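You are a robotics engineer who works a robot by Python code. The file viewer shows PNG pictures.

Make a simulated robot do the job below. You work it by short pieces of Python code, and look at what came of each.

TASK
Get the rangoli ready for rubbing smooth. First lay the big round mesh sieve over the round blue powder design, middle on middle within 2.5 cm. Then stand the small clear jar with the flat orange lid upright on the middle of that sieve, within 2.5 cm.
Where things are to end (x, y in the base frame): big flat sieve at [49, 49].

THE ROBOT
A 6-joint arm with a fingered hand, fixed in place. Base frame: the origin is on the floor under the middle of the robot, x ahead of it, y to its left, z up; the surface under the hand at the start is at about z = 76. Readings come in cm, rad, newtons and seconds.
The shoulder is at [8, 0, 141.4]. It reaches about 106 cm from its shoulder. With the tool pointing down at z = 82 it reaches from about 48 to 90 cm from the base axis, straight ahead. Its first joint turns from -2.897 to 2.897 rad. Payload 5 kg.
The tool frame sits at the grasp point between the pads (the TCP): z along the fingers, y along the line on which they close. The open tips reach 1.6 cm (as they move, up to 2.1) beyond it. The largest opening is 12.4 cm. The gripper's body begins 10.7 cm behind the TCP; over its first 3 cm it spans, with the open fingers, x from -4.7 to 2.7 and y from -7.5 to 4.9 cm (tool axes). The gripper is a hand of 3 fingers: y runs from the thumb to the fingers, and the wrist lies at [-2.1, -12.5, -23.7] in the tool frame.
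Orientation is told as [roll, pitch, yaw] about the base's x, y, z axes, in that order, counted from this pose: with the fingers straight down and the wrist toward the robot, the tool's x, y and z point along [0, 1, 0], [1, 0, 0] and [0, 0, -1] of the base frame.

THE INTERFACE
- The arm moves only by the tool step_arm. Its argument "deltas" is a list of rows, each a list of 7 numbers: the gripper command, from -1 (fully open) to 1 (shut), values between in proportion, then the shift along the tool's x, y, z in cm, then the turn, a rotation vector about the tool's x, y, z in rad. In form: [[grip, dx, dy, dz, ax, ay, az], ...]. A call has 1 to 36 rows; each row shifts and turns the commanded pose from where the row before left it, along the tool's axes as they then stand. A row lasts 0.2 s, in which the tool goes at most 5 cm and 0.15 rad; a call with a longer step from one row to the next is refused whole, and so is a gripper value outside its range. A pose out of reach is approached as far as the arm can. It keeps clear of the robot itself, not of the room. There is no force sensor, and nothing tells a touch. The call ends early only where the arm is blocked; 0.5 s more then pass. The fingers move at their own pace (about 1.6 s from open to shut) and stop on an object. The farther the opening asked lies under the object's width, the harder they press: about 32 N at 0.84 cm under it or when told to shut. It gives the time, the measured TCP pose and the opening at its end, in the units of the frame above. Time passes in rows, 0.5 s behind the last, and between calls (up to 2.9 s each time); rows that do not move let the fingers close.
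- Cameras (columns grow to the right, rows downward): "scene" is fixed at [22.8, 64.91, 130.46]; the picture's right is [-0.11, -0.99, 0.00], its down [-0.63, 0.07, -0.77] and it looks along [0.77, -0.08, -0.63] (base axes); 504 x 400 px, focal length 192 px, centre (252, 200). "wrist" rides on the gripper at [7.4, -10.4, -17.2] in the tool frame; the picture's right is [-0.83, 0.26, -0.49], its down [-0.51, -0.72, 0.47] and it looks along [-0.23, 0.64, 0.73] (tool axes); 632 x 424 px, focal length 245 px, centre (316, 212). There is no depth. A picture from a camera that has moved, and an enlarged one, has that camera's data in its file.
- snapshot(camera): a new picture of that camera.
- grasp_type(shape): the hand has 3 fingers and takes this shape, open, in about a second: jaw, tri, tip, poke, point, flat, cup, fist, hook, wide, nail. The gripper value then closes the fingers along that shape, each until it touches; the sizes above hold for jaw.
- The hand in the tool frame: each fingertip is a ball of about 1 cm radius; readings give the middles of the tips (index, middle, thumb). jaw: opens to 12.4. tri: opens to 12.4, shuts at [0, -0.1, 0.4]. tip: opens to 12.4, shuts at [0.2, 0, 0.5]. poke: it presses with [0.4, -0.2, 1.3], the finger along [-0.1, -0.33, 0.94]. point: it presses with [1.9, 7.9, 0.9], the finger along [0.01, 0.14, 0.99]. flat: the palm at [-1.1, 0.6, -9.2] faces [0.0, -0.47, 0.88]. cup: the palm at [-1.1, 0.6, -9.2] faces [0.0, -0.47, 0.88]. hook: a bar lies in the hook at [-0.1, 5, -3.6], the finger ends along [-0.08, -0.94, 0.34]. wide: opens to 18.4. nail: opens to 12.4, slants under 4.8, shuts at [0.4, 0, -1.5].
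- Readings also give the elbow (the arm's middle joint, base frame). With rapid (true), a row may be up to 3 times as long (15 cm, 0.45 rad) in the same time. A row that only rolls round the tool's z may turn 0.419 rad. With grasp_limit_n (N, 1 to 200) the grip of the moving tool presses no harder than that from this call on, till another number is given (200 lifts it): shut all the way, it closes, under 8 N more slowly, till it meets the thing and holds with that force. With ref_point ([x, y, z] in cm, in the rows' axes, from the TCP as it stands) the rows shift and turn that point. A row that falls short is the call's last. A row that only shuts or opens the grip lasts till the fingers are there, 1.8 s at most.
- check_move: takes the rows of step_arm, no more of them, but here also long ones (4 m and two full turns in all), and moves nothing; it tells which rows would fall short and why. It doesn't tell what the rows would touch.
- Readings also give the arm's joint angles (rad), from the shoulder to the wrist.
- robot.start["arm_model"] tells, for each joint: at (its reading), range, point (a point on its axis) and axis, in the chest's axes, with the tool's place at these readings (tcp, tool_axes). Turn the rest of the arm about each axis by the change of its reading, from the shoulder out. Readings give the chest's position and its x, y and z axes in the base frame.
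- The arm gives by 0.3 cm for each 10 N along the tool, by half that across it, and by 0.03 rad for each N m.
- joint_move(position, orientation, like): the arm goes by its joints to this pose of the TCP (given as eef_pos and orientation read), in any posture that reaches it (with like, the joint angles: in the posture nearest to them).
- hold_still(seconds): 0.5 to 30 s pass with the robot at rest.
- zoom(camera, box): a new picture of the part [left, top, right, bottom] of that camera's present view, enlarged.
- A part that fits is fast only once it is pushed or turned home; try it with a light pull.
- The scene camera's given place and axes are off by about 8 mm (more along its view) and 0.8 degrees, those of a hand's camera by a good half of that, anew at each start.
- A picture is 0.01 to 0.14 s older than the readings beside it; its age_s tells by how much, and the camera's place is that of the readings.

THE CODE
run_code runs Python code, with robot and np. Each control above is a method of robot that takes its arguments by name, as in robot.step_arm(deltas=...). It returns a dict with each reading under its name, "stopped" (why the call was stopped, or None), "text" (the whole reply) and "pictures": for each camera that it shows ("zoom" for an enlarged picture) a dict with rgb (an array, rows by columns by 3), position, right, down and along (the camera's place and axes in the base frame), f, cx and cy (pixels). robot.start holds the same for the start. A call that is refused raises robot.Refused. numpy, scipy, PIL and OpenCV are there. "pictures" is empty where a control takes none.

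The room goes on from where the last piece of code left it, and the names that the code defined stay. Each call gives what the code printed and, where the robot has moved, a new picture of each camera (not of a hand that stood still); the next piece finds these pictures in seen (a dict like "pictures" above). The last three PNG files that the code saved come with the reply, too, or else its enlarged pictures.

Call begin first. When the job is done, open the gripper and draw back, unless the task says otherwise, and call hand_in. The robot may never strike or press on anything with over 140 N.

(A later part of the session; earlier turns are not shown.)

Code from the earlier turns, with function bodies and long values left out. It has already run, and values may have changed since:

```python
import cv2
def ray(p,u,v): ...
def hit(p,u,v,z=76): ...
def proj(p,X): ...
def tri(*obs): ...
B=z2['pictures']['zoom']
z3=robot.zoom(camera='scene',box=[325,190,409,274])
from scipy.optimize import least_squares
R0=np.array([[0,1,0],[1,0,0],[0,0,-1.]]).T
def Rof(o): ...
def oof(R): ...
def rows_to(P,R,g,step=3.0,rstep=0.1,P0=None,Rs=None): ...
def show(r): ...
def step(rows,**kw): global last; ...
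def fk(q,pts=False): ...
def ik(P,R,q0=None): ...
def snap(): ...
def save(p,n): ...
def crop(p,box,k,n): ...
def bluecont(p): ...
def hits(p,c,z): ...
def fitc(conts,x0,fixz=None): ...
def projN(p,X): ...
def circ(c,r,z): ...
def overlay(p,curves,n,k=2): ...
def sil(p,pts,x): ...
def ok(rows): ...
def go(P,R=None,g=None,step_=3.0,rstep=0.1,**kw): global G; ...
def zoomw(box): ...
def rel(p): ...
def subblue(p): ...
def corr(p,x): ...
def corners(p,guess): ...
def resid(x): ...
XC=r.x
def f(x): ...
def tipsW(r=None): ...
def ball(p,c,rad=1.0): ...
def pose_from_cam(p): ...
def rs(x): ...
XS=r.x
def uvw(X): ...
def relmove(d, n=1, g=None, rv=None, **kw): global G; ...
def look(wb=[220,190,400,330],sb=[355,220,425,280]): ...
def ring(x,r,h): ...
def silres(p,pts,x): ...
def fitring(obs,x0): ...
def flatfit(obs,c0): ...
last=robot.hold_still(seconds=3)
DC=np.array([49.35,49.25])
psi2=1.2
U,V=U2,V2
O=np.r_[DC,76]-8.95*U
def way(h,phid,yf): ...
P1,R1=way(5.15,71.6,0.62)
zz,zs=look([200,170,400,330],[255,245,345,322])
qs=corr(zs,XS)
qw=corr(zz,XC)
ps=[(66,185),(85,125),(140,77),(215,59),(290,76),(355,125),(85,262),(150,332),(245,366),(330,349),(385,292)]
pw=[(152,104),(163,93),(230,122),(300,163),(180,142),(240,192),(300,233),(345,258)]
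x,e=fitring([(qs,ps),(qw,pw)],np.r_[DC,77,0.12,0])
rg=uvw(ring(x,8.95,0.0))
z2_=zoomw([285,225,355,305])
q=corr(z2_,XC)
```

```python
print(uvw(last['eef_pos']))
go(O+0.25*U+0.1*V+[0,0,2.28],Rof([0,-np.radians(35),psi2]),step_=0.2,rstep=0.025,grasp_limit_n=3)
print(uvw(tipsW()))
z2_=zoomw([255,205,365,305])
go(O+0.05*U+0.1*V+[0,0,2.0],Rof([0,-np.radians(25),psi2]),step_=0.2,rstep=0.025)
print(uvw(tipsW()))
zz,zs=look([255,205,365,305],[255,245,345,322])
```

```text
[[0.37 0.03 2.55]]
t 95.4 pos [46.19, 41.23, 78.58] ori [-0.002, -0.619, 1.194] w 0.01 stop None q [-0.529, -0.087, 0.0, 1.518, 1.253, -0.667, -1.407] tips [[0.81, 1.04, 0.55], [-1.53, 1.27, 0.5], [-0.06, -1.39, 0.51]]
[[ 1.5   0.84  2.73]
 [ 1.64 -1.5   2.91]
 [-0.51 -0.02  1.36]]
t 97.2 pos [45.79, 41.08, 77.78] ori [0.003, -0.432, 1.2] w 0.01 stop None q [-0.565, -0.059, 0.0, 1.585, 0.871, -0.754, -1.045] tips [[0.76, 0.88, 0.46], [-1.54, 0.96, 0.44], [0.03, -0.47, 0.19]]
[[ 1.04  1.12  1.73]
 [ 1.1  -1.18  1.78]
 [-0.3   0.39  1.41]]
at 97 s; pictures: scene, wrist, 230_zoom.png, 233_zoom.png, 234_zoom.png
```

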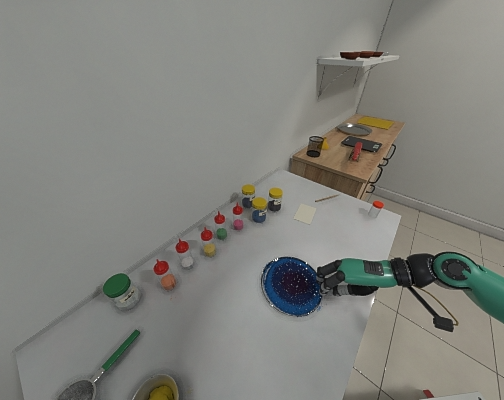

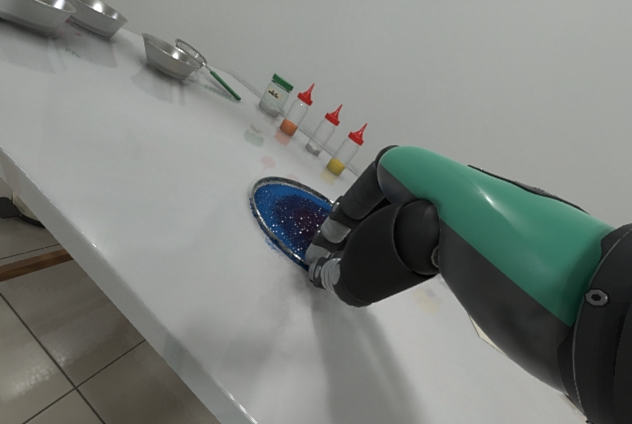

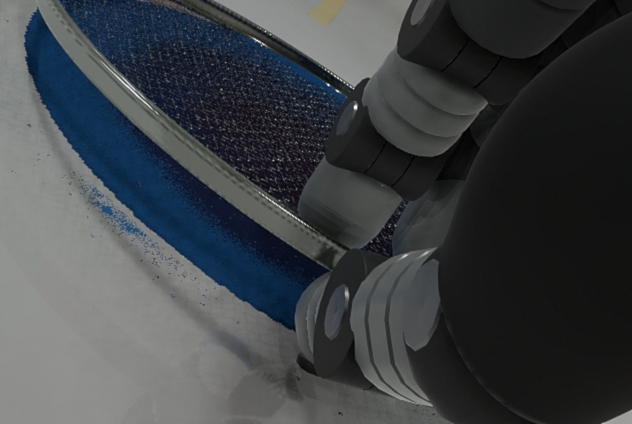

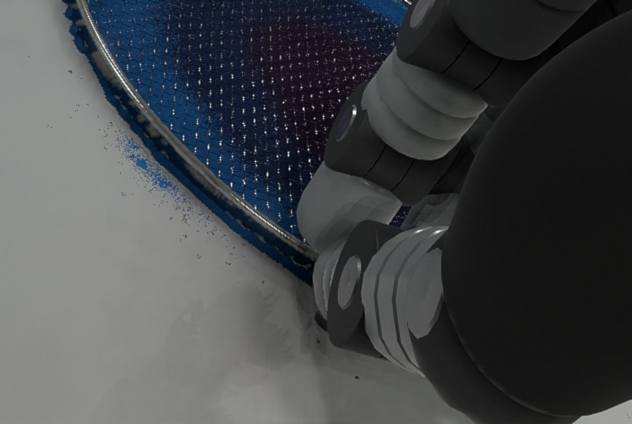

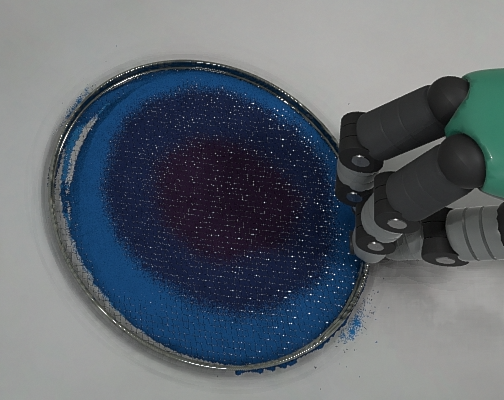

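```python
relmove([0,0,3],4)
go((50,42,92),Rof([0,0,0.8]),g=0.0)
go((50,44,92),Rof([0,0,0.5]),g=-1.0)
p=snap();c=proj(corr(p,XC),np.r_[DC,76]);print(c)
zz=zoomw([int(c[0]-120),int(c[1]-80),int(c[0]+120),int(c[1]+81)])
zs=robot.zoom(camera='scene',box=[250,248,338,322])['pictures']['zoom']
```

```text
t 98.3 pos [45.77, 40.92, 80.38] ori [0.0, -0.421, 1.202] w 0.01 stop None q [-0.567, -0.066, 0.0, 1.67, 0.798, -0.81, -0.955] tips [[0.89, 0.73, 0.53], [-1.54, 0.96, 0.44], [-0.03, -0.81, 0.29]]
t 100.0 pos [49.95, 41.75, 92.03] ori [0.005, 0.001, 0.804] w 6.04 stop None q [-0.731, 0.215, 0.0, 1.855, 0.049, -1.428, -0.061] tips [[0.88, 3.94, 0.55], [-1.61, 4.07, 0.53], [0.03, -4.16, 0.26]]
t 101.2 pos [50.35, 44.25, 91.94] ori [-0.001, -0.005, 0.502] w 11.91 stop None q [-0.845, 0.248, 0.0, 1.805, -0.209, -1.435, 0.305] tips [[0.86, 7.04, 0.35], [-1.6, 7.13, 0.5], [0.0, -7.23, 0.27]]
[235.15 274.25]
at 101 s; pictures: scene, wrist, 242_zoom.png, 243_zoom.png
```

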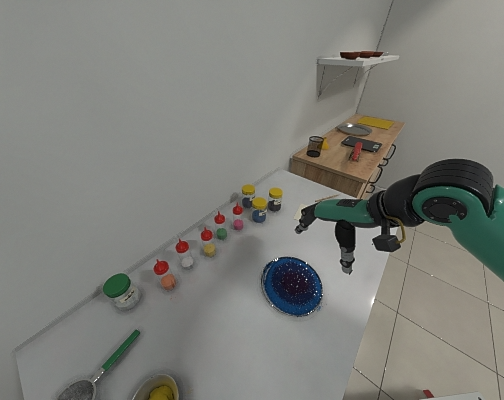

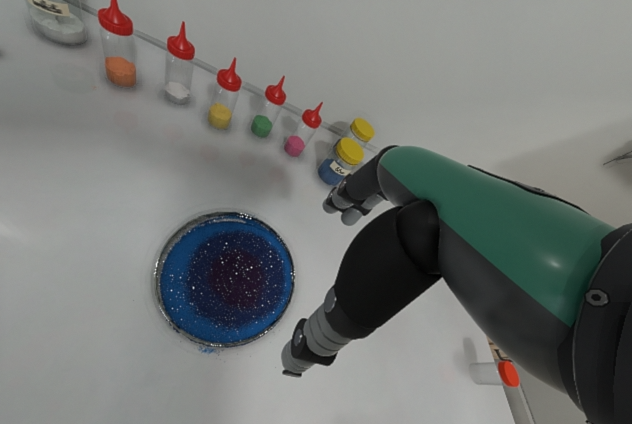

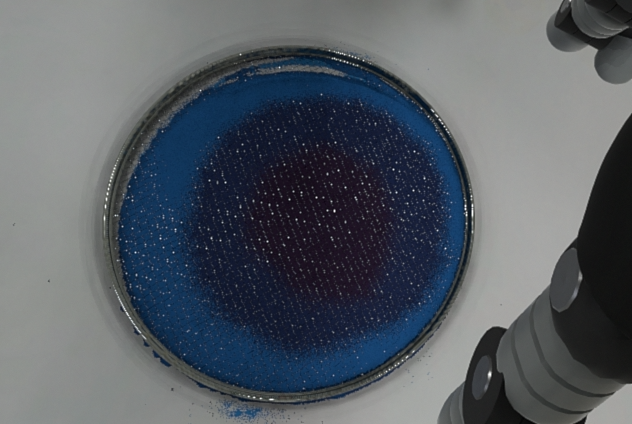

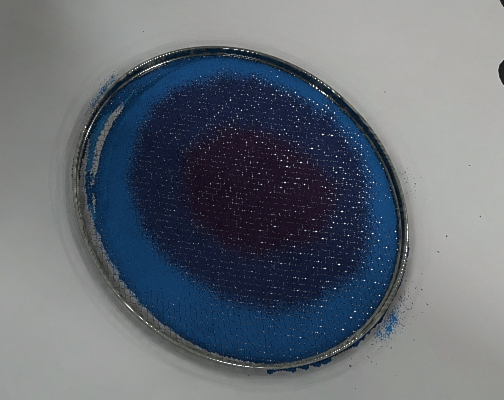

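```python
qw=corr(zz,XC);qs=corr(zs,XS)
pw=[(103,230),(118,160),(185,78),(290,44),(380,64),(450,132),(474,215),(455,300),(390,375),(290,403),(190,376),(125,308)]
ps=[(72,180),(88,118),(135,66),(200,45),(280,65),(360,128),(410,225),(385,315),(270,371),(170,345),(100,270)]
print(flatfit([(qw,pw)],DC),flatfit([(qs,ps)],DC));SF,_=flatfit([(qw,pw),(qs,ps)],DC)
print('sieve',SF,'from design',np.linalg.norm(SF-XC[7:9]),'from task point',np.linalg.norm(SF-[49,49]))
overlay(qw,[circ(SF,8.95,76.6),circ(XC[7:9],8.55,76)],'o1.png')
go((62,22,94),Rof([0,0,0.0]))
go((70,6,92),Rof([0,0,0.0]));pA=snap();c=proj(corr(pA,XC),[76.5,7.5,79]);print(c)
ZJ1=zoomw([int(c[0]-60),int(c[1]-40),int(c[0]+60),int(c[1]+41)])
```

```text
(array([49.41, 49.69]), np.float64(0.07)) (array([49.33, 49.94]), np.float64(0.2))
sieve [49.38 49.81] from design 0.4537824360471219 from task point 0.8975456529487061
t 103.5 pos [61.89, 21.88, 94.21] ori [-0.002, 0.006, -0.003] w 11.91 stop None q [-0.447, 0.216, 0.0, 1.918, -0.265, -1.546, 0.375] tips [[0.86, 7.04, 0.35], [-1.6, 7.13, 0.5], [0.0, -7.23, 0.27]]
t 105.1 pos [69.73, 6.12, 91.82] ori [0.005, -0.003, -0.002] w 11.91 stop None q [-0.079, 0.269, 0.0, 1.773, -0.045, -1.396, 0.075] tips [[0.86, 7.04, 0.35], [-1.6, 7.13, 0.5], [0.0, -7.23, 0.27]]
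[281.56 247.85]
at 105 s; pictures: scene, wrist, o1.png
```

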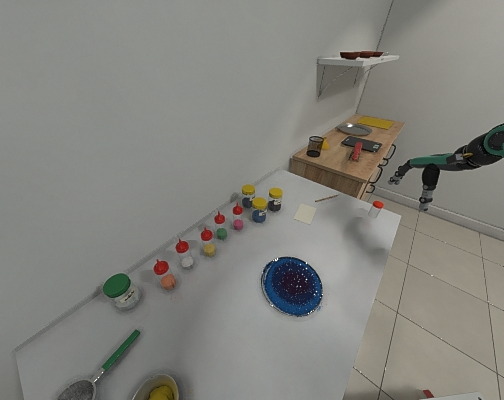

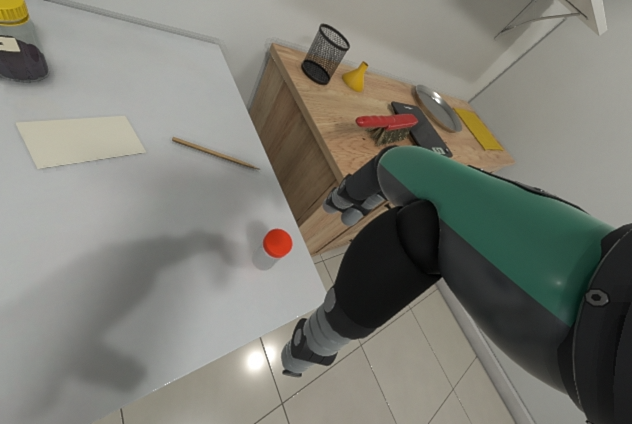

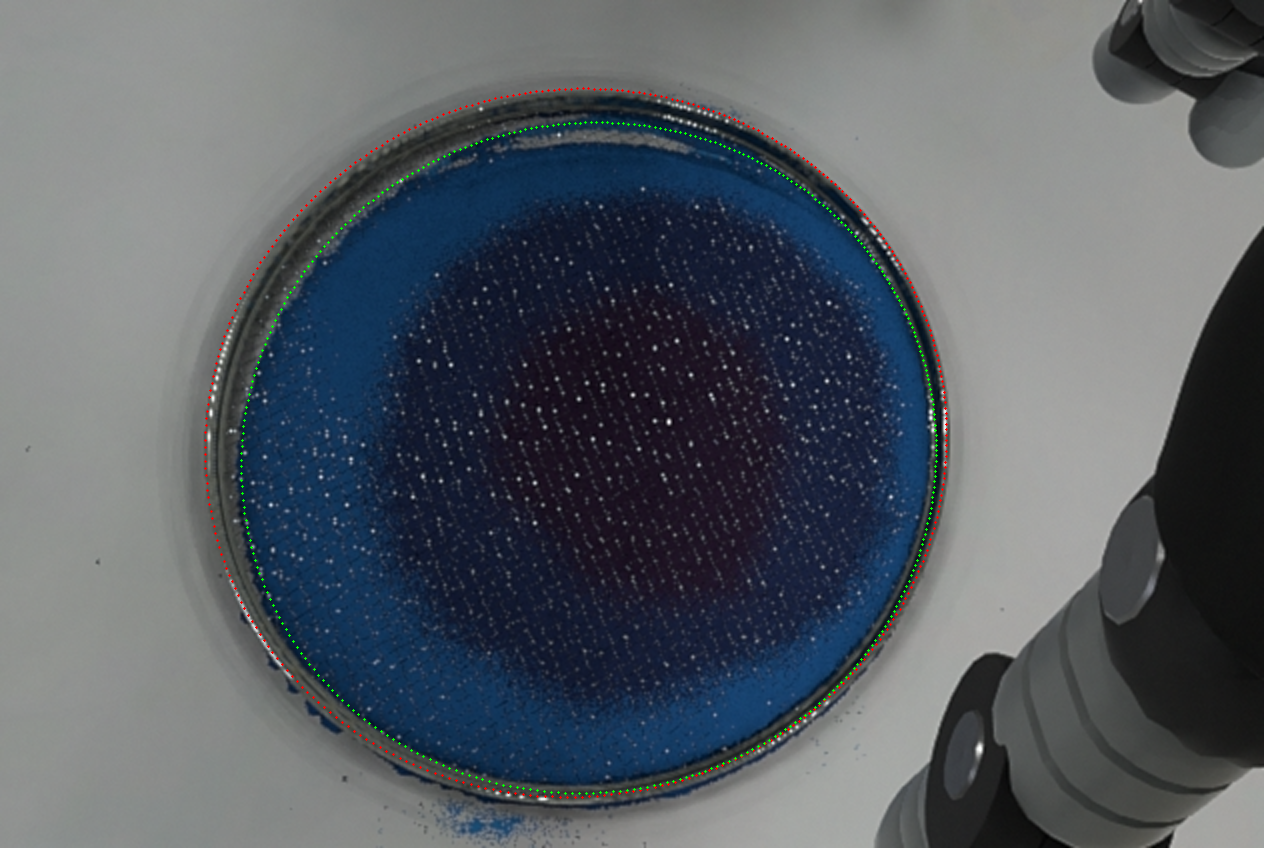

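```python
def redcont(p,near=None):
    im=np.asarray(p['rgb']).astype(int)
    m=((im[...,0]-im[...,1]>55)&(im[...,0]>2*im[...,1])&(im[...,0]>2*im[...,2])).astype(np.uint8)
    cs,_=cv2.findContours(m,cv2.RETR_EXTERNAL,cv2.CHAIN_APPROX_NONE)
    cs=[c for c in cs if cv2.contourArea(c)>100]
    c=max(cs,key=cv2.contourArea) if near is None else min(cs,key=lambda c:np.linalg.norm(c[:,0].mean(0)-near))
    return c[::max(1,len(c)//40),0,:].astype(float)+0.5
def lidres(p,pts,x):
    P=np.vstack([projN(p,circ(x[:2],x[2],x[3])),projN(p,circ(x[:2],x[2],x[4]))]).astype(np.float32)
    H=cv2.convexHull(P);sc=np.linalg.norm(np.r_[x[:2],x[3]]-p['position'])/p['f']
    return np.array([cv2.pointPolygonTest(H,(float(u),float(v)),True)-0.5 for u,v in pts])*sc
def fitlid(ps_,x0,free=range(5)):
    obs=[(p,redcont(p,proj(p,np.r_[x0[:2],x0[3]]))) for p in ps_];free=list(free);x0=np.array(x0,float)
    def f(y):
        x=x0.copy();x[free]=y;return np.concatenate([lidres(p,c,x) for p,c in obs])
    r=least_squares(f,x0[free],jac=lambda y:np.array([(f(y+e)-f(y-e))/0.04 for e in np.eye(len(y))*.02]).T)
    x=x0.copy();x[free]=r.x;return x,r.fun.std()
go((71,10,88),Rof([0,-0.25,0.0]));pB=snap();c=proj(corr(pB,XC),[76.5,7.5,79]);print(c)
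go((69,4,87),Rof([0,-0.25,0.0]));pB=snap();c=proj(corr(pB,XC),[76.5,7.5,79]);print(c)
ZJ2=zoomw([int(c[0]-60),int(c[1]-40),int(c[0]+60),int(c[1]+41)])
Z3=z3['pictures']['zoom']
JL,e=fitlid([corr(ZJ1,XC),corr(ZJ2,XC),corr(B,XC),corr(Z3,XS)],[76,7.8,1.6,81,80]);print(JL,e)
q=corr(ZJ2,XC);overlay(q,[circ(JL,JL[2],JL[3])[::3],circ(JL,JL[2],JL[4])[::3],circ(JL,JL[2]-.1,76)[::3]],'o1.png')
q=corr(Z3,XS);overlay(q,[circ(JL,JL[2],JL[3])[::6],circ(JL,JL[2],JL[4])[::6],circ(JL,JL[2]-.1,76)[::6]],'o2.png')
```

```text
t 106.1 pos [71.32, 10.01, 87.88] ori [-0.004, -0.252, 0.004] w 11.91 stop None q [-0.173, 0.136, 0.0, 1.735, -0.162, -0.988, 0.194] tips [[0.86, 7.04, 0.35], [-1.6, 7.13, 0.5], [0.0, -7.23, 0.27]]
[304.68 278.17]
t 107.1 pos [68.81, 4.11, 87.15] ori [-0.001, -0.252, 0.003] w 11.91 stop None q [-0.044, 0.061, 0.0, 1.805, -0.038, -0.969, 0.047] tips [[0.86, 7.04, 0.35], [-1.6, 7.13, 0.5], [0.0, -7.23, 0.27]]
[272.51 240.77]
[74.95  8.83  1.8  82.81 81.77] 0.03560100419709878
at 107 s; pictures: scene, wrist, o1.png, o2.png
```

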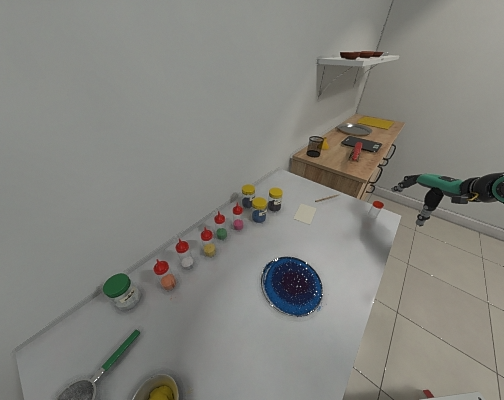

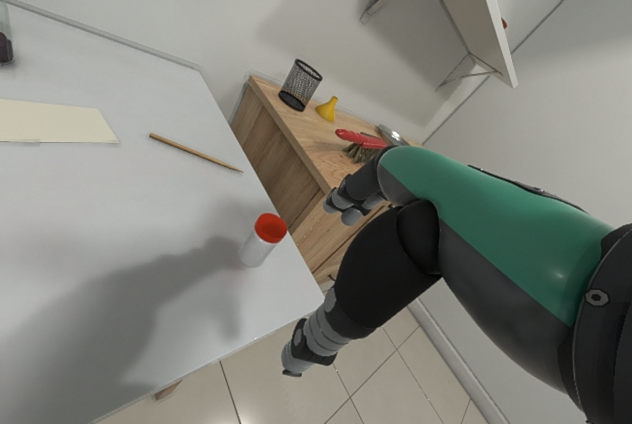

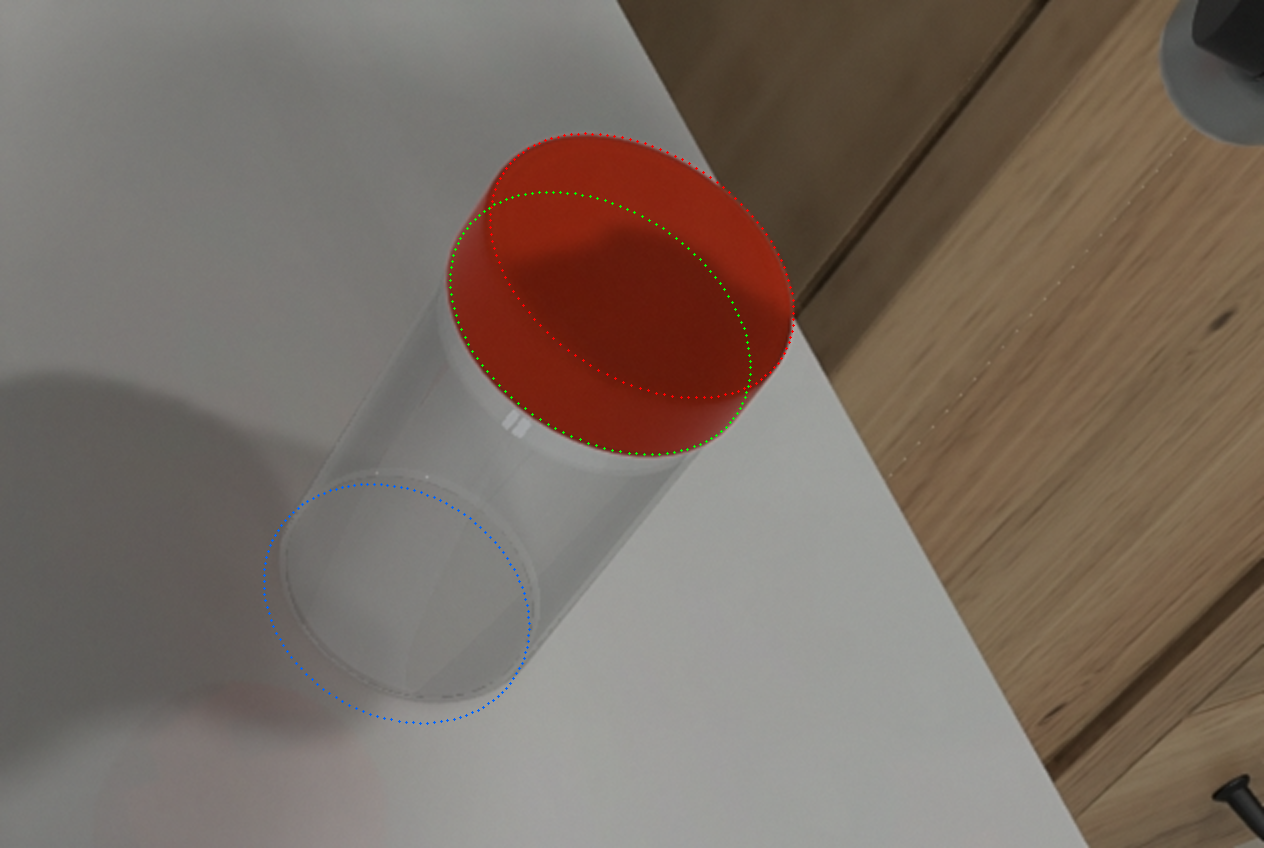

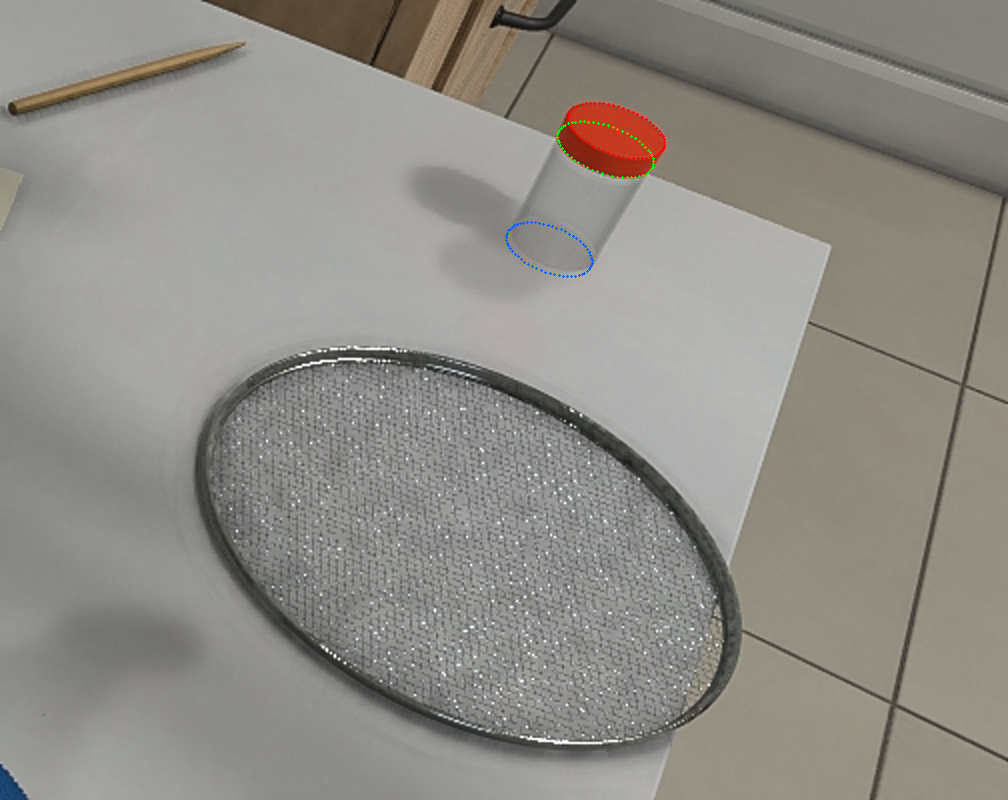

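```python
Rj=Rof([0,0,0.2]);Pj=np.r_[JL[:2],81.0]+0.27*Rj[:,0]-0.08*Rj[:,1]
go((70,6,91),Rof([0,-0.1,0.1]),g=0.0)
go(Pj+[0,0,8],Rj)
go(Pj+[0,0,4],Rj,step_=1.5)
c=proj(corr(snap(),XC),np.r_[JL[:2],82]);ZJ3=zoomw([int(c[0]-75),int(c[1]-55),int(c[0]+75),int(c[1]+46)])
q=corr(ZJ3,XC);overlay(q,[circ(JL,JL[2],JL[3])[::3],circ(JL,JL[2],JL[4])[::3],np.vstack([ball(q,t,0.9) for t in tipsW()])],'o1.png')
print(tipsW(),np.linalg.norm(tipsW()[:,:2]-JL[:2],axis=1))
```

```text
t 108.0 pos [69.92, 5.83, 90.91] ori [0.0, -0.095, 0.096] w 7.36 stop None q [-0.049, 0.209, 0.0, 1.791, 0.035, -1.26, -0.047] tips [[0.94, 4.6, 0.47], [-1.57, 4.72, 0.41], [0.04, -4.36, 0.49]]
t 109.0 pos [74.99, 9.13, 89.19] ori [0.002, 0.002, 0.204] w 6.25 stop None q [-0.08, 0.387, 0.0, 1.52, 0.08, -1.271, -0.12] tips [[0.91, 4.04, 0.54], [-1.59, 4.11, 0.57], [0.04, -4.2, 0.32]]
t 110.1 pos [74.72, 9.05, 84.97] ori [0.002, -0.008, 0.194] w 6.24 stop None q [-0.082, 0.358, 0.0, 1.45, 0.075, -1.159, -0.117] tips [[0.89, 4.1, 0.49], [-1.59, 4.11, 0.57], [0.01, -4.24, 0.42]]
[[78.58 10.72 84.51]
 [79.06  8.28 84.43]
 [70.56  8.24 84.52]] [4.08 4.15 4.43]
at 110 s; pictures: scene, wrist, o1.png
```

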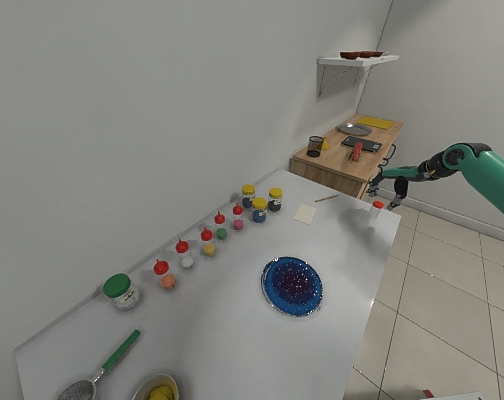

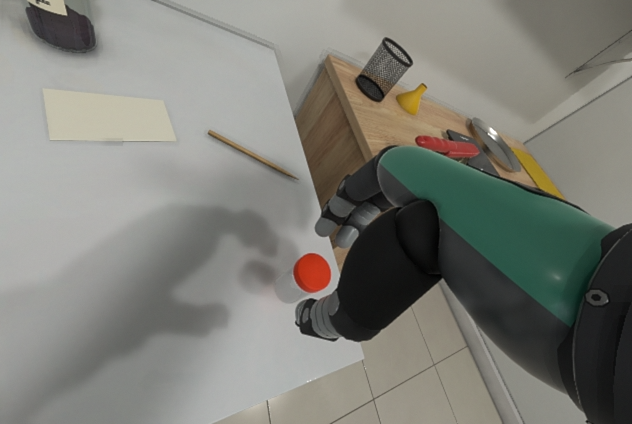

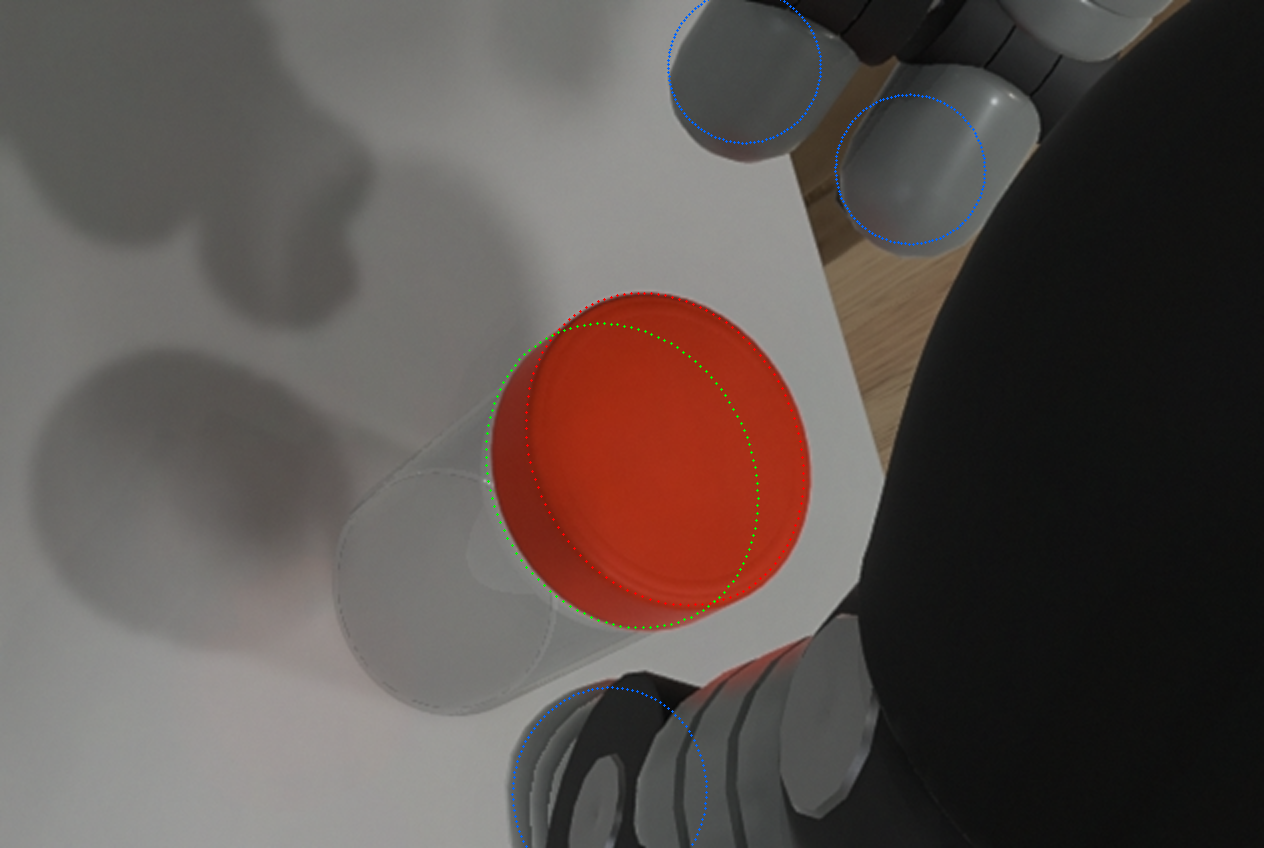

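```python
relmove(0.12*Rj[:,1]+[0,0,-4.1],6)
step([[0.25,0,0,0,0,0,0]]*2,grasp_limit_n=6)
G=1.0;step([[1,0,0,0,0,0,0]]*5,grasp_limit_n=6)
print(tipsW(),np.linalg.norm(tipsW()[:,:2]-JL[:2],axis=1))
zz,zs=look([250,190,400,320],[355,175,420,235])
```

```text
t 111.8 pos [74.8, 8.88, 80.89] ori [0.002, -0.008, 0.194] w 6.24 stop None q [-0.082, 0.351, 0.0, 1.347, 0.08, -1.051, -0.129] tips [[0.89, 4.1, 0.49], [-1.59, 4.11, 0.57], [0.01, -4.24, 0.42]]
t 113.1 pos [74.8, 8.87, 80.9] ori [0.002, -0.008, 0.194] w 4.69 stop None q [-0.082, 0.351, 0.0, 1.349, 0.08, -1.051, -0.127] tips [[0.9, 3.33, 0.51], [-1.57, 3.29, 0.55], [0.09, -3.39, 0.36]]
t 115.3 pos [74.8, 8.87, 80.91] ori [0.002, -0.008, 0.194] w 2.51 stop None q [-0.082, 0.351, 0.0, 1.349, 0.08, -1.051, -0.127] tips [[0.91, 2.14, 0.53], [-1.62, 2.12, 0.49], [0.0, -2.48, 0.26]]
[[76.73 10.18 80.4 ]
 [77.2   7.69 80.43]
 [72.37  8.39 80.63]] [2.23 2.52 2.62]
at 115 s; pictures: scene, wrist, 272_zoom.png, 273_zoom.png
```

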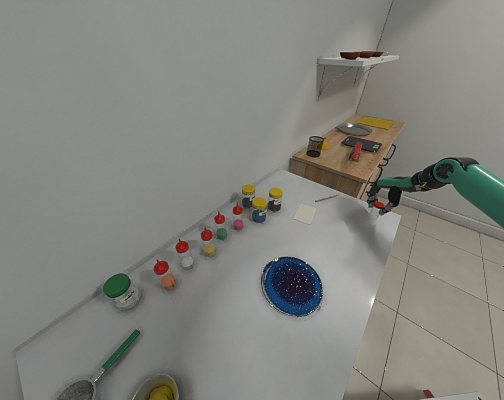

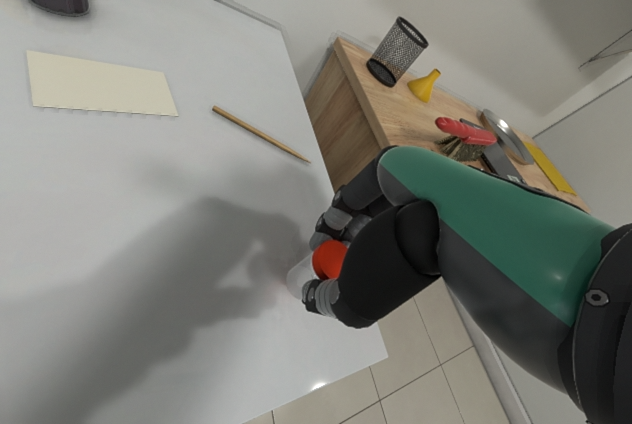

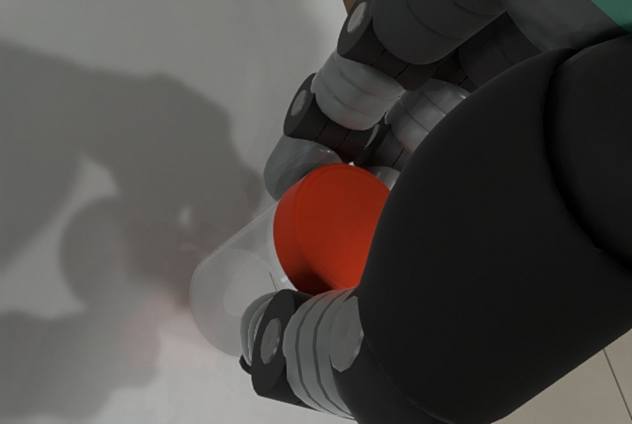

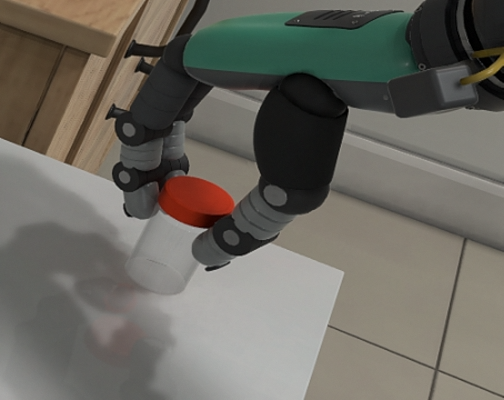

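```python
zzG,zsG=zz,zs;PG=np.array(last['eef_pos']);RG=Rof(last['orientation'])
q=corr(zzG,XC);overlay(q,[circ(JL,JL[2],JL[3])[::3],circ(JL,JL[2],JL[4])[::3],circ(JL,1.7,76.1)[::3]],'o1.png')
step([[1,0,0,0,0,0,0]]*2,grasp_limit_n=8)
relmove([0,0,3],5)
zz,zs=look([250,190,400,320],[355,170,420,230])
q=corr(zzG,XC)|{'rgb':zz['rgb']};overlay(q,[circ(JL,JL[2],JL[3])[::3],circ(JL,JL[2],JL[4])[::3],circ(JL,1.7,76.1)[::3]],'o2.png');save(zs,'o3.png')
```

```text
t 115.9 pos [74.8, 8.88, 80.92] ori [0.002, -0.008, 0.194] w 2.42 stop None q [-0.082, 0.351, 0.0, 1.349, 0.08, -1.051, -0.127] tips [[0.76, 2.1, 0.53], [-1.62, 2.12, 0.49], [0.0, -2.43, 0.43]]
t 117.3 pos [74.85, 9.02, 83.91] ori [0.002, -0.008, 0.194] w 2.37 stop None q [-0.082, 0.356, 0.0, 1.422, 0.077, -1.127, -0.12] tips [[0.87, 2.12, 0.49], [-1.62, 2.12, 0.49], [0.0, -2.43, 0.43]]
at 117 s; pictures: scene, wrist, o1.png, o2.png, o3.png
```

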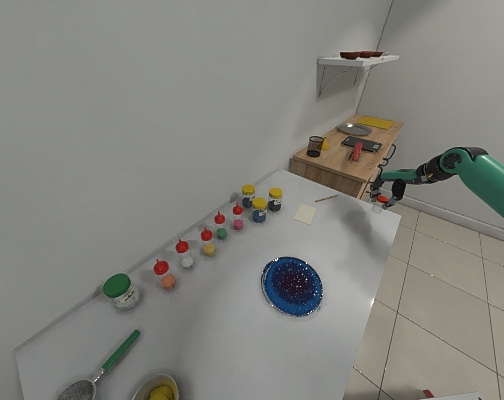

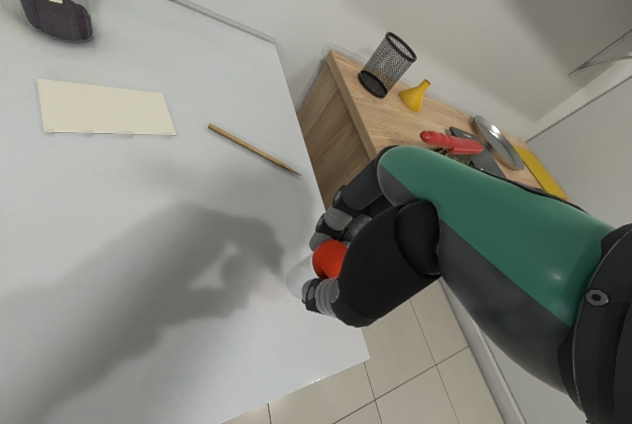

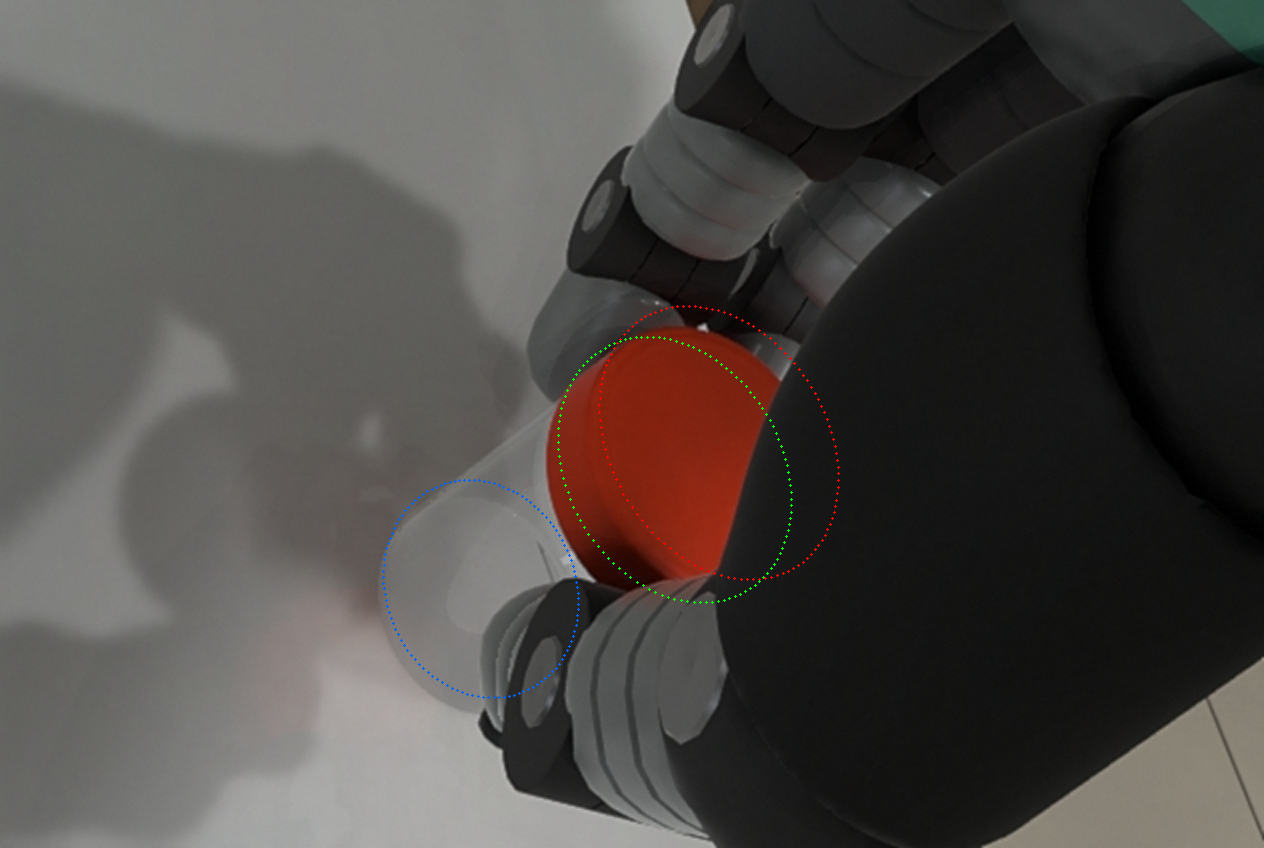

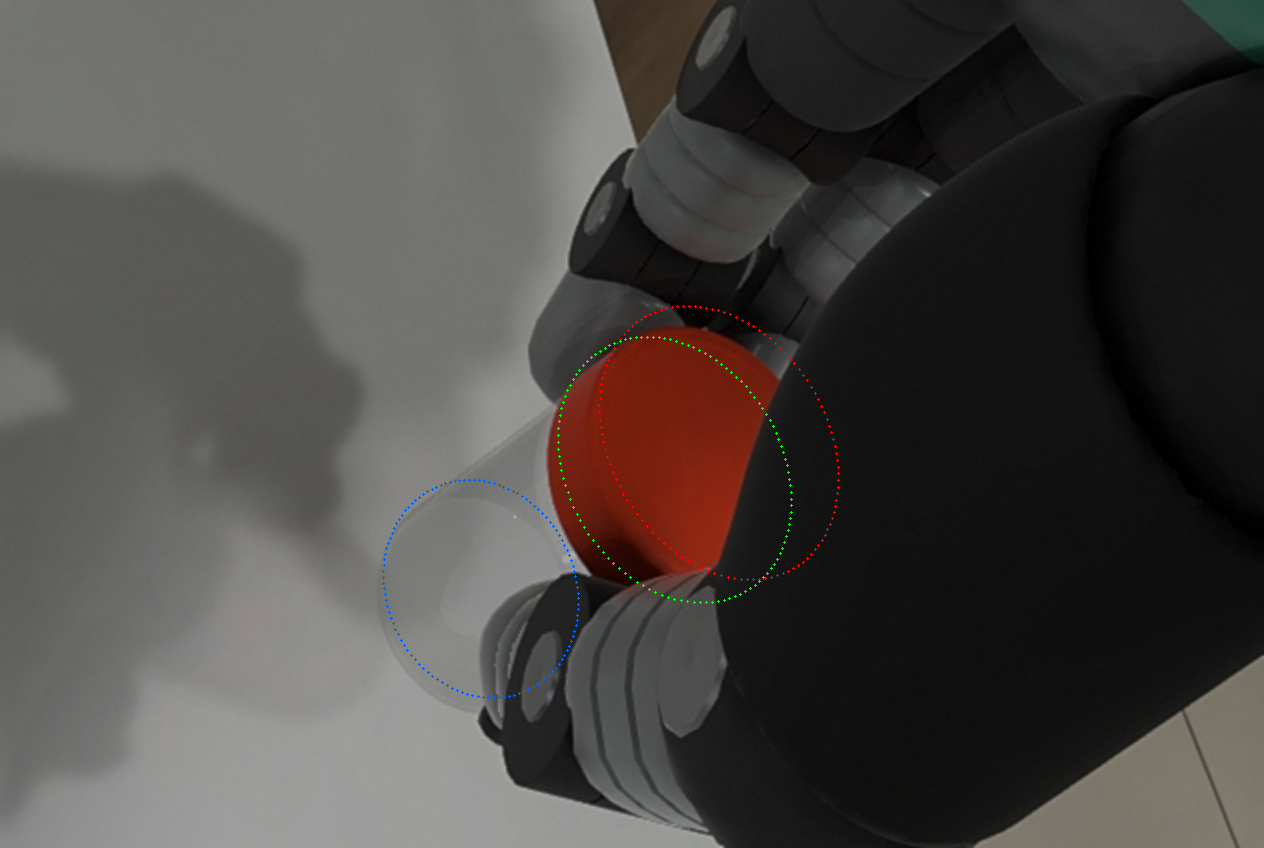

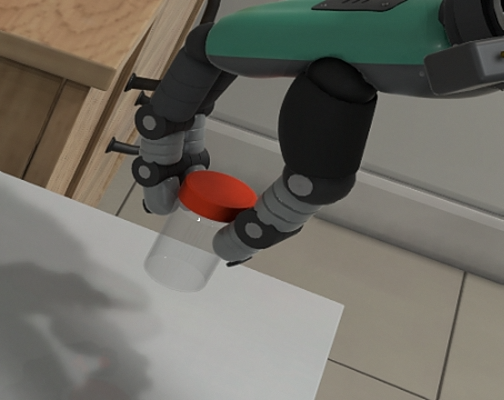

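```python
SF=np.array([49.4,49.75]);Rk=Rof([0.002,-0.008,0.7]);Rk=Rof([0,0,0.5])@R0.T@RG
Pk=np.r_[SF,81.05]+0.25*Rk[:,0]+0.05*Rk[:,1];Pk[2]=81.05
relmove([0,0,4],3)
go(Pk+[0,0,7],Rk,step_=2.0,rstep=0.05)
go(Pk+[0,0,1.5],Rk,step_=1.0)
zz,zs=look([170,150,420,400],[250,235,350,322])
Pn=np.array(last['eef_pos']);Rn=Rof(last['orientation']);Jb=Pn+Rn@np.array([-0.25,-0.05,4.9]);print('jar bottom',Jb)
q=corr(zz,XC);overlay(q,[circ(SF,8.95,76.6),circ(Jb,1.7,Jb[2])[::4],circ(SF,1.7,76.15)[::4]],'o1.png')
q=corr(zs,XS);overlay(q,[circ(SF,8.95,76.6),circ(Jb,1.7,Jb[2])[::4],circ(SF,1.7,76.15)[::4],circ(Jb,1.8,Jb[2]+6.8)[::4]],'o2.png')
```

```text
t 118.3 pos [74.73, 8.91, 87.79] ori [0.002, -0.01, 0.194] w 2.37 stop None q [-0.08, 0.37, 0.0, 1.511, 0.075, -1.23, -0.115] tips [[0.87, 2.12, 0.49], [-1.62, 2.12, 0.49], [0.0, -2.43, 0.43]]
t 123.7 pos [49.12, 50.07, 88.0] ori [-0.003, 0.0, 0.697] w 2.41 stop None q [-0.888, 0.305, 0.0, 1.614, -0.12, -1.285, 0.187] tips [[0.87, 2.12, 0.49], [-1.46, 2.11, 0.53], [0.09, -2.38, 0.42]]
t 125.4 pos [49.49, 49.87, 82.35] ori [0.005, -0.006, 0.698] w 2.41 stop None q [-0.878, 0.279, 0.0, 1.494, -0.115, -1.133, 0.197] tips [[0.87, 2.12, 0.49], [-1.46, 2.11, 0.53], [0.09, -2.38, 0.42]]
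jar bottom [49.62 49.68 77.45]
at 125 s; pictures: scene, wrist, o1.png, o2.png
```

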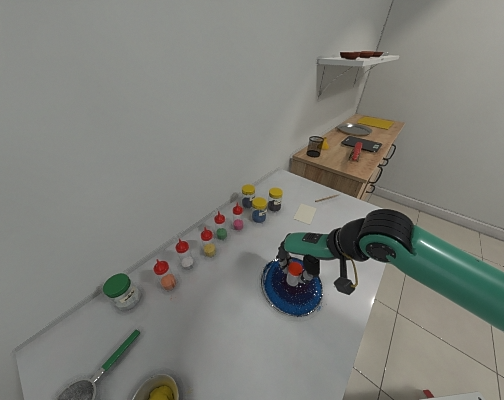

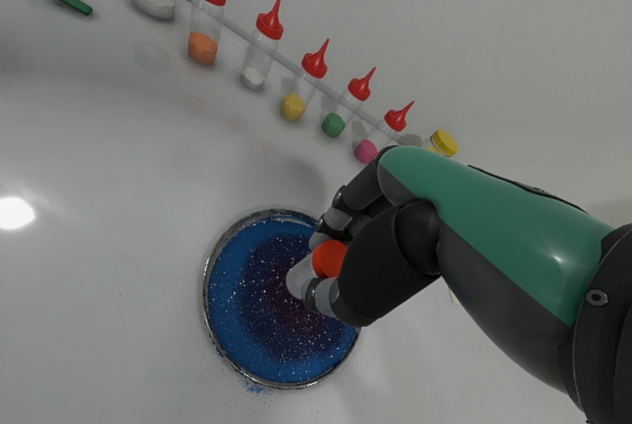

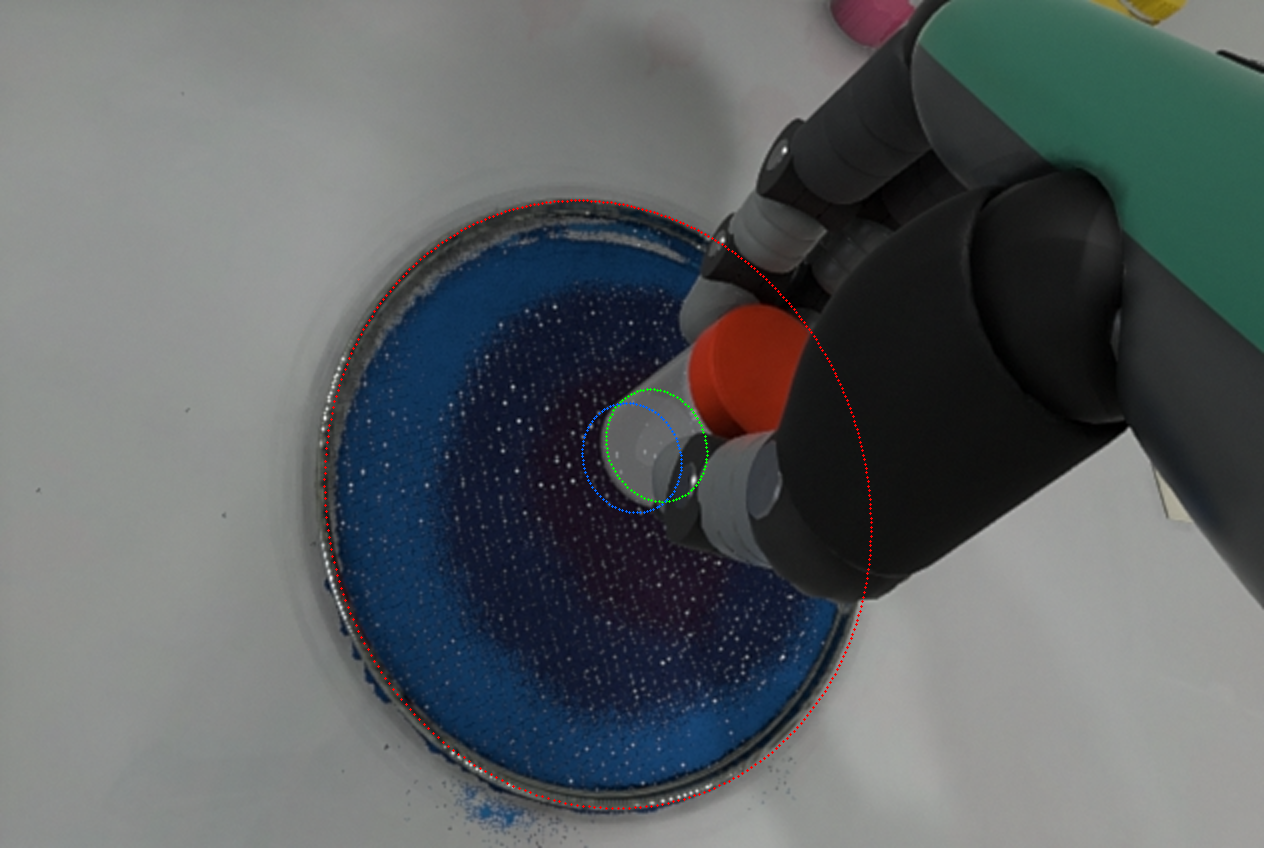

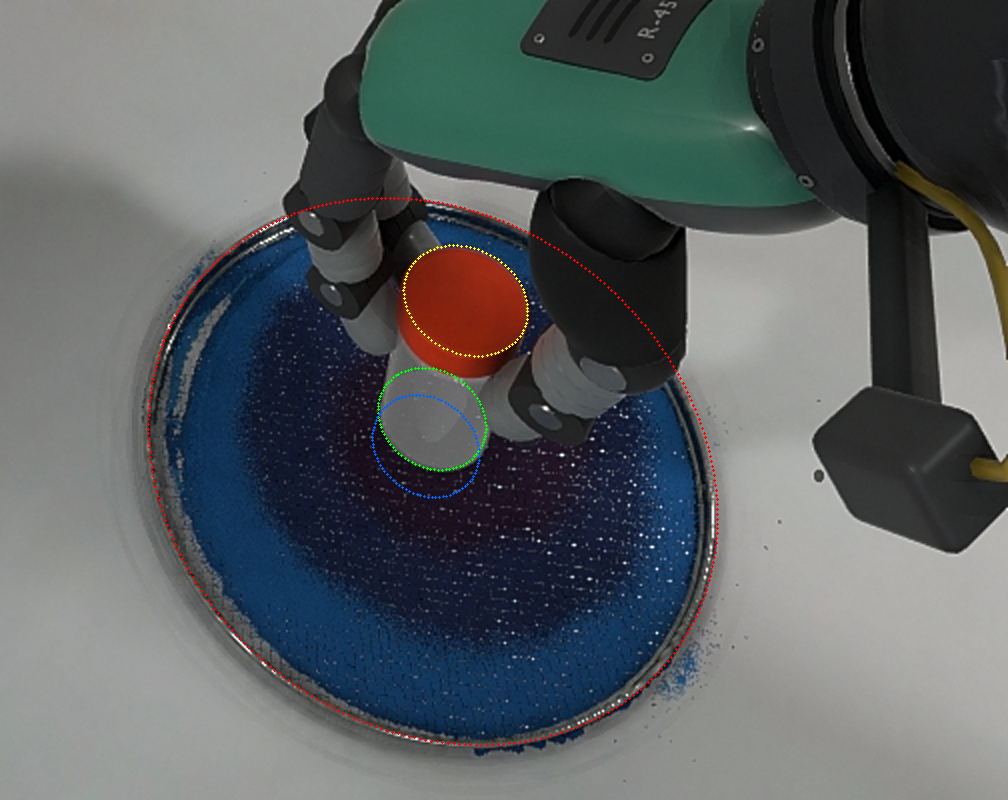

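```python
def lidc():
    z=zoomw([295,225,365,295]);im=np.asarray(z['rgb']).astype(int)
    m=(im[...,0]-im[...,1]>45)&(im[...,0]>2*im[...,1]);yy,xx=np.nonzero(m);return round(xx.mean(),1),round(yy.mean(),1),xx.min(),yy.min(),len(xx)
relmove([-0.1,0.03,-0.8],4,grasp_limit_n=4);print(lidc())
for i in range(3):
    relmove([0,0,-0.2],1);print(lidc())
zs=robot.zoom(camera='scene',box=[270,245,325,300])
```

```text
t 126.4 pos [49.27, 49.95, 81.82] ori [0.004, -0.006, 0.698] w 2.39 stop None q [-0.881, 0.276, 0.0, 1.484, -0.119, -1.119, 0.202] tips [[0.87, 2.12, 0.49], [-1.46, 2.11, 0.53], [-0.04, -2.51, 0.4]]
(np.float64(305.9), np.float64(206.8), np.int64(202), np.int64(90), 38268)
t 127.1 pos [49.18, 49.95, 81.6] ori [0.008, -0.006, 0.699] w 2.39 stop None q [-0.881, 0.274, 0.0, 1.478, -0.119, -1.114, 0.204] tips [[0.87, 2.12, 0.49], [-1.46, 2.11, 0.53], [-0.04, -2.51, 0.4]]
(np.float64(305.7), np.float64(207.2), np.int64(202), np.int64(90), 38435)
t 127.8 pos [49.17, 49.91, 81.62] ori [0.008, -0.006, 0.699] w 2.42 stop None q [-0.881, 0.274, 0.0, 1.477, -0.119, -1.108, 0.204] tips [[0.84, 2.13, 0.48], [-1.65, 2.12, 0.56], [-0.04, -2.51, 0.4]]
(np.float64(307.4), np.float64(207.6), np.int64(205), np.int64(92), 37604)
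t 128.3 pos [49.26, 49.99, 81.22] ori [0.008, -0.006, 0.699] w 2.42 stop None q [-0.881, 0.274, 0.0, 1.47, -0.119, -1.103, 0.204] tips [[0.84, 2.13, 0.48], [-1.65, 2.12, 0.56], [-0.04, -2.51, 0.4]]
(np.float64(307.4), np.float64(207.6), np.int64(205), np.int64(92), 37602)
at 128 s; pictures: scene, wrist, 293_zoom.png, 295_zoom.png, 296_zoom.png
```

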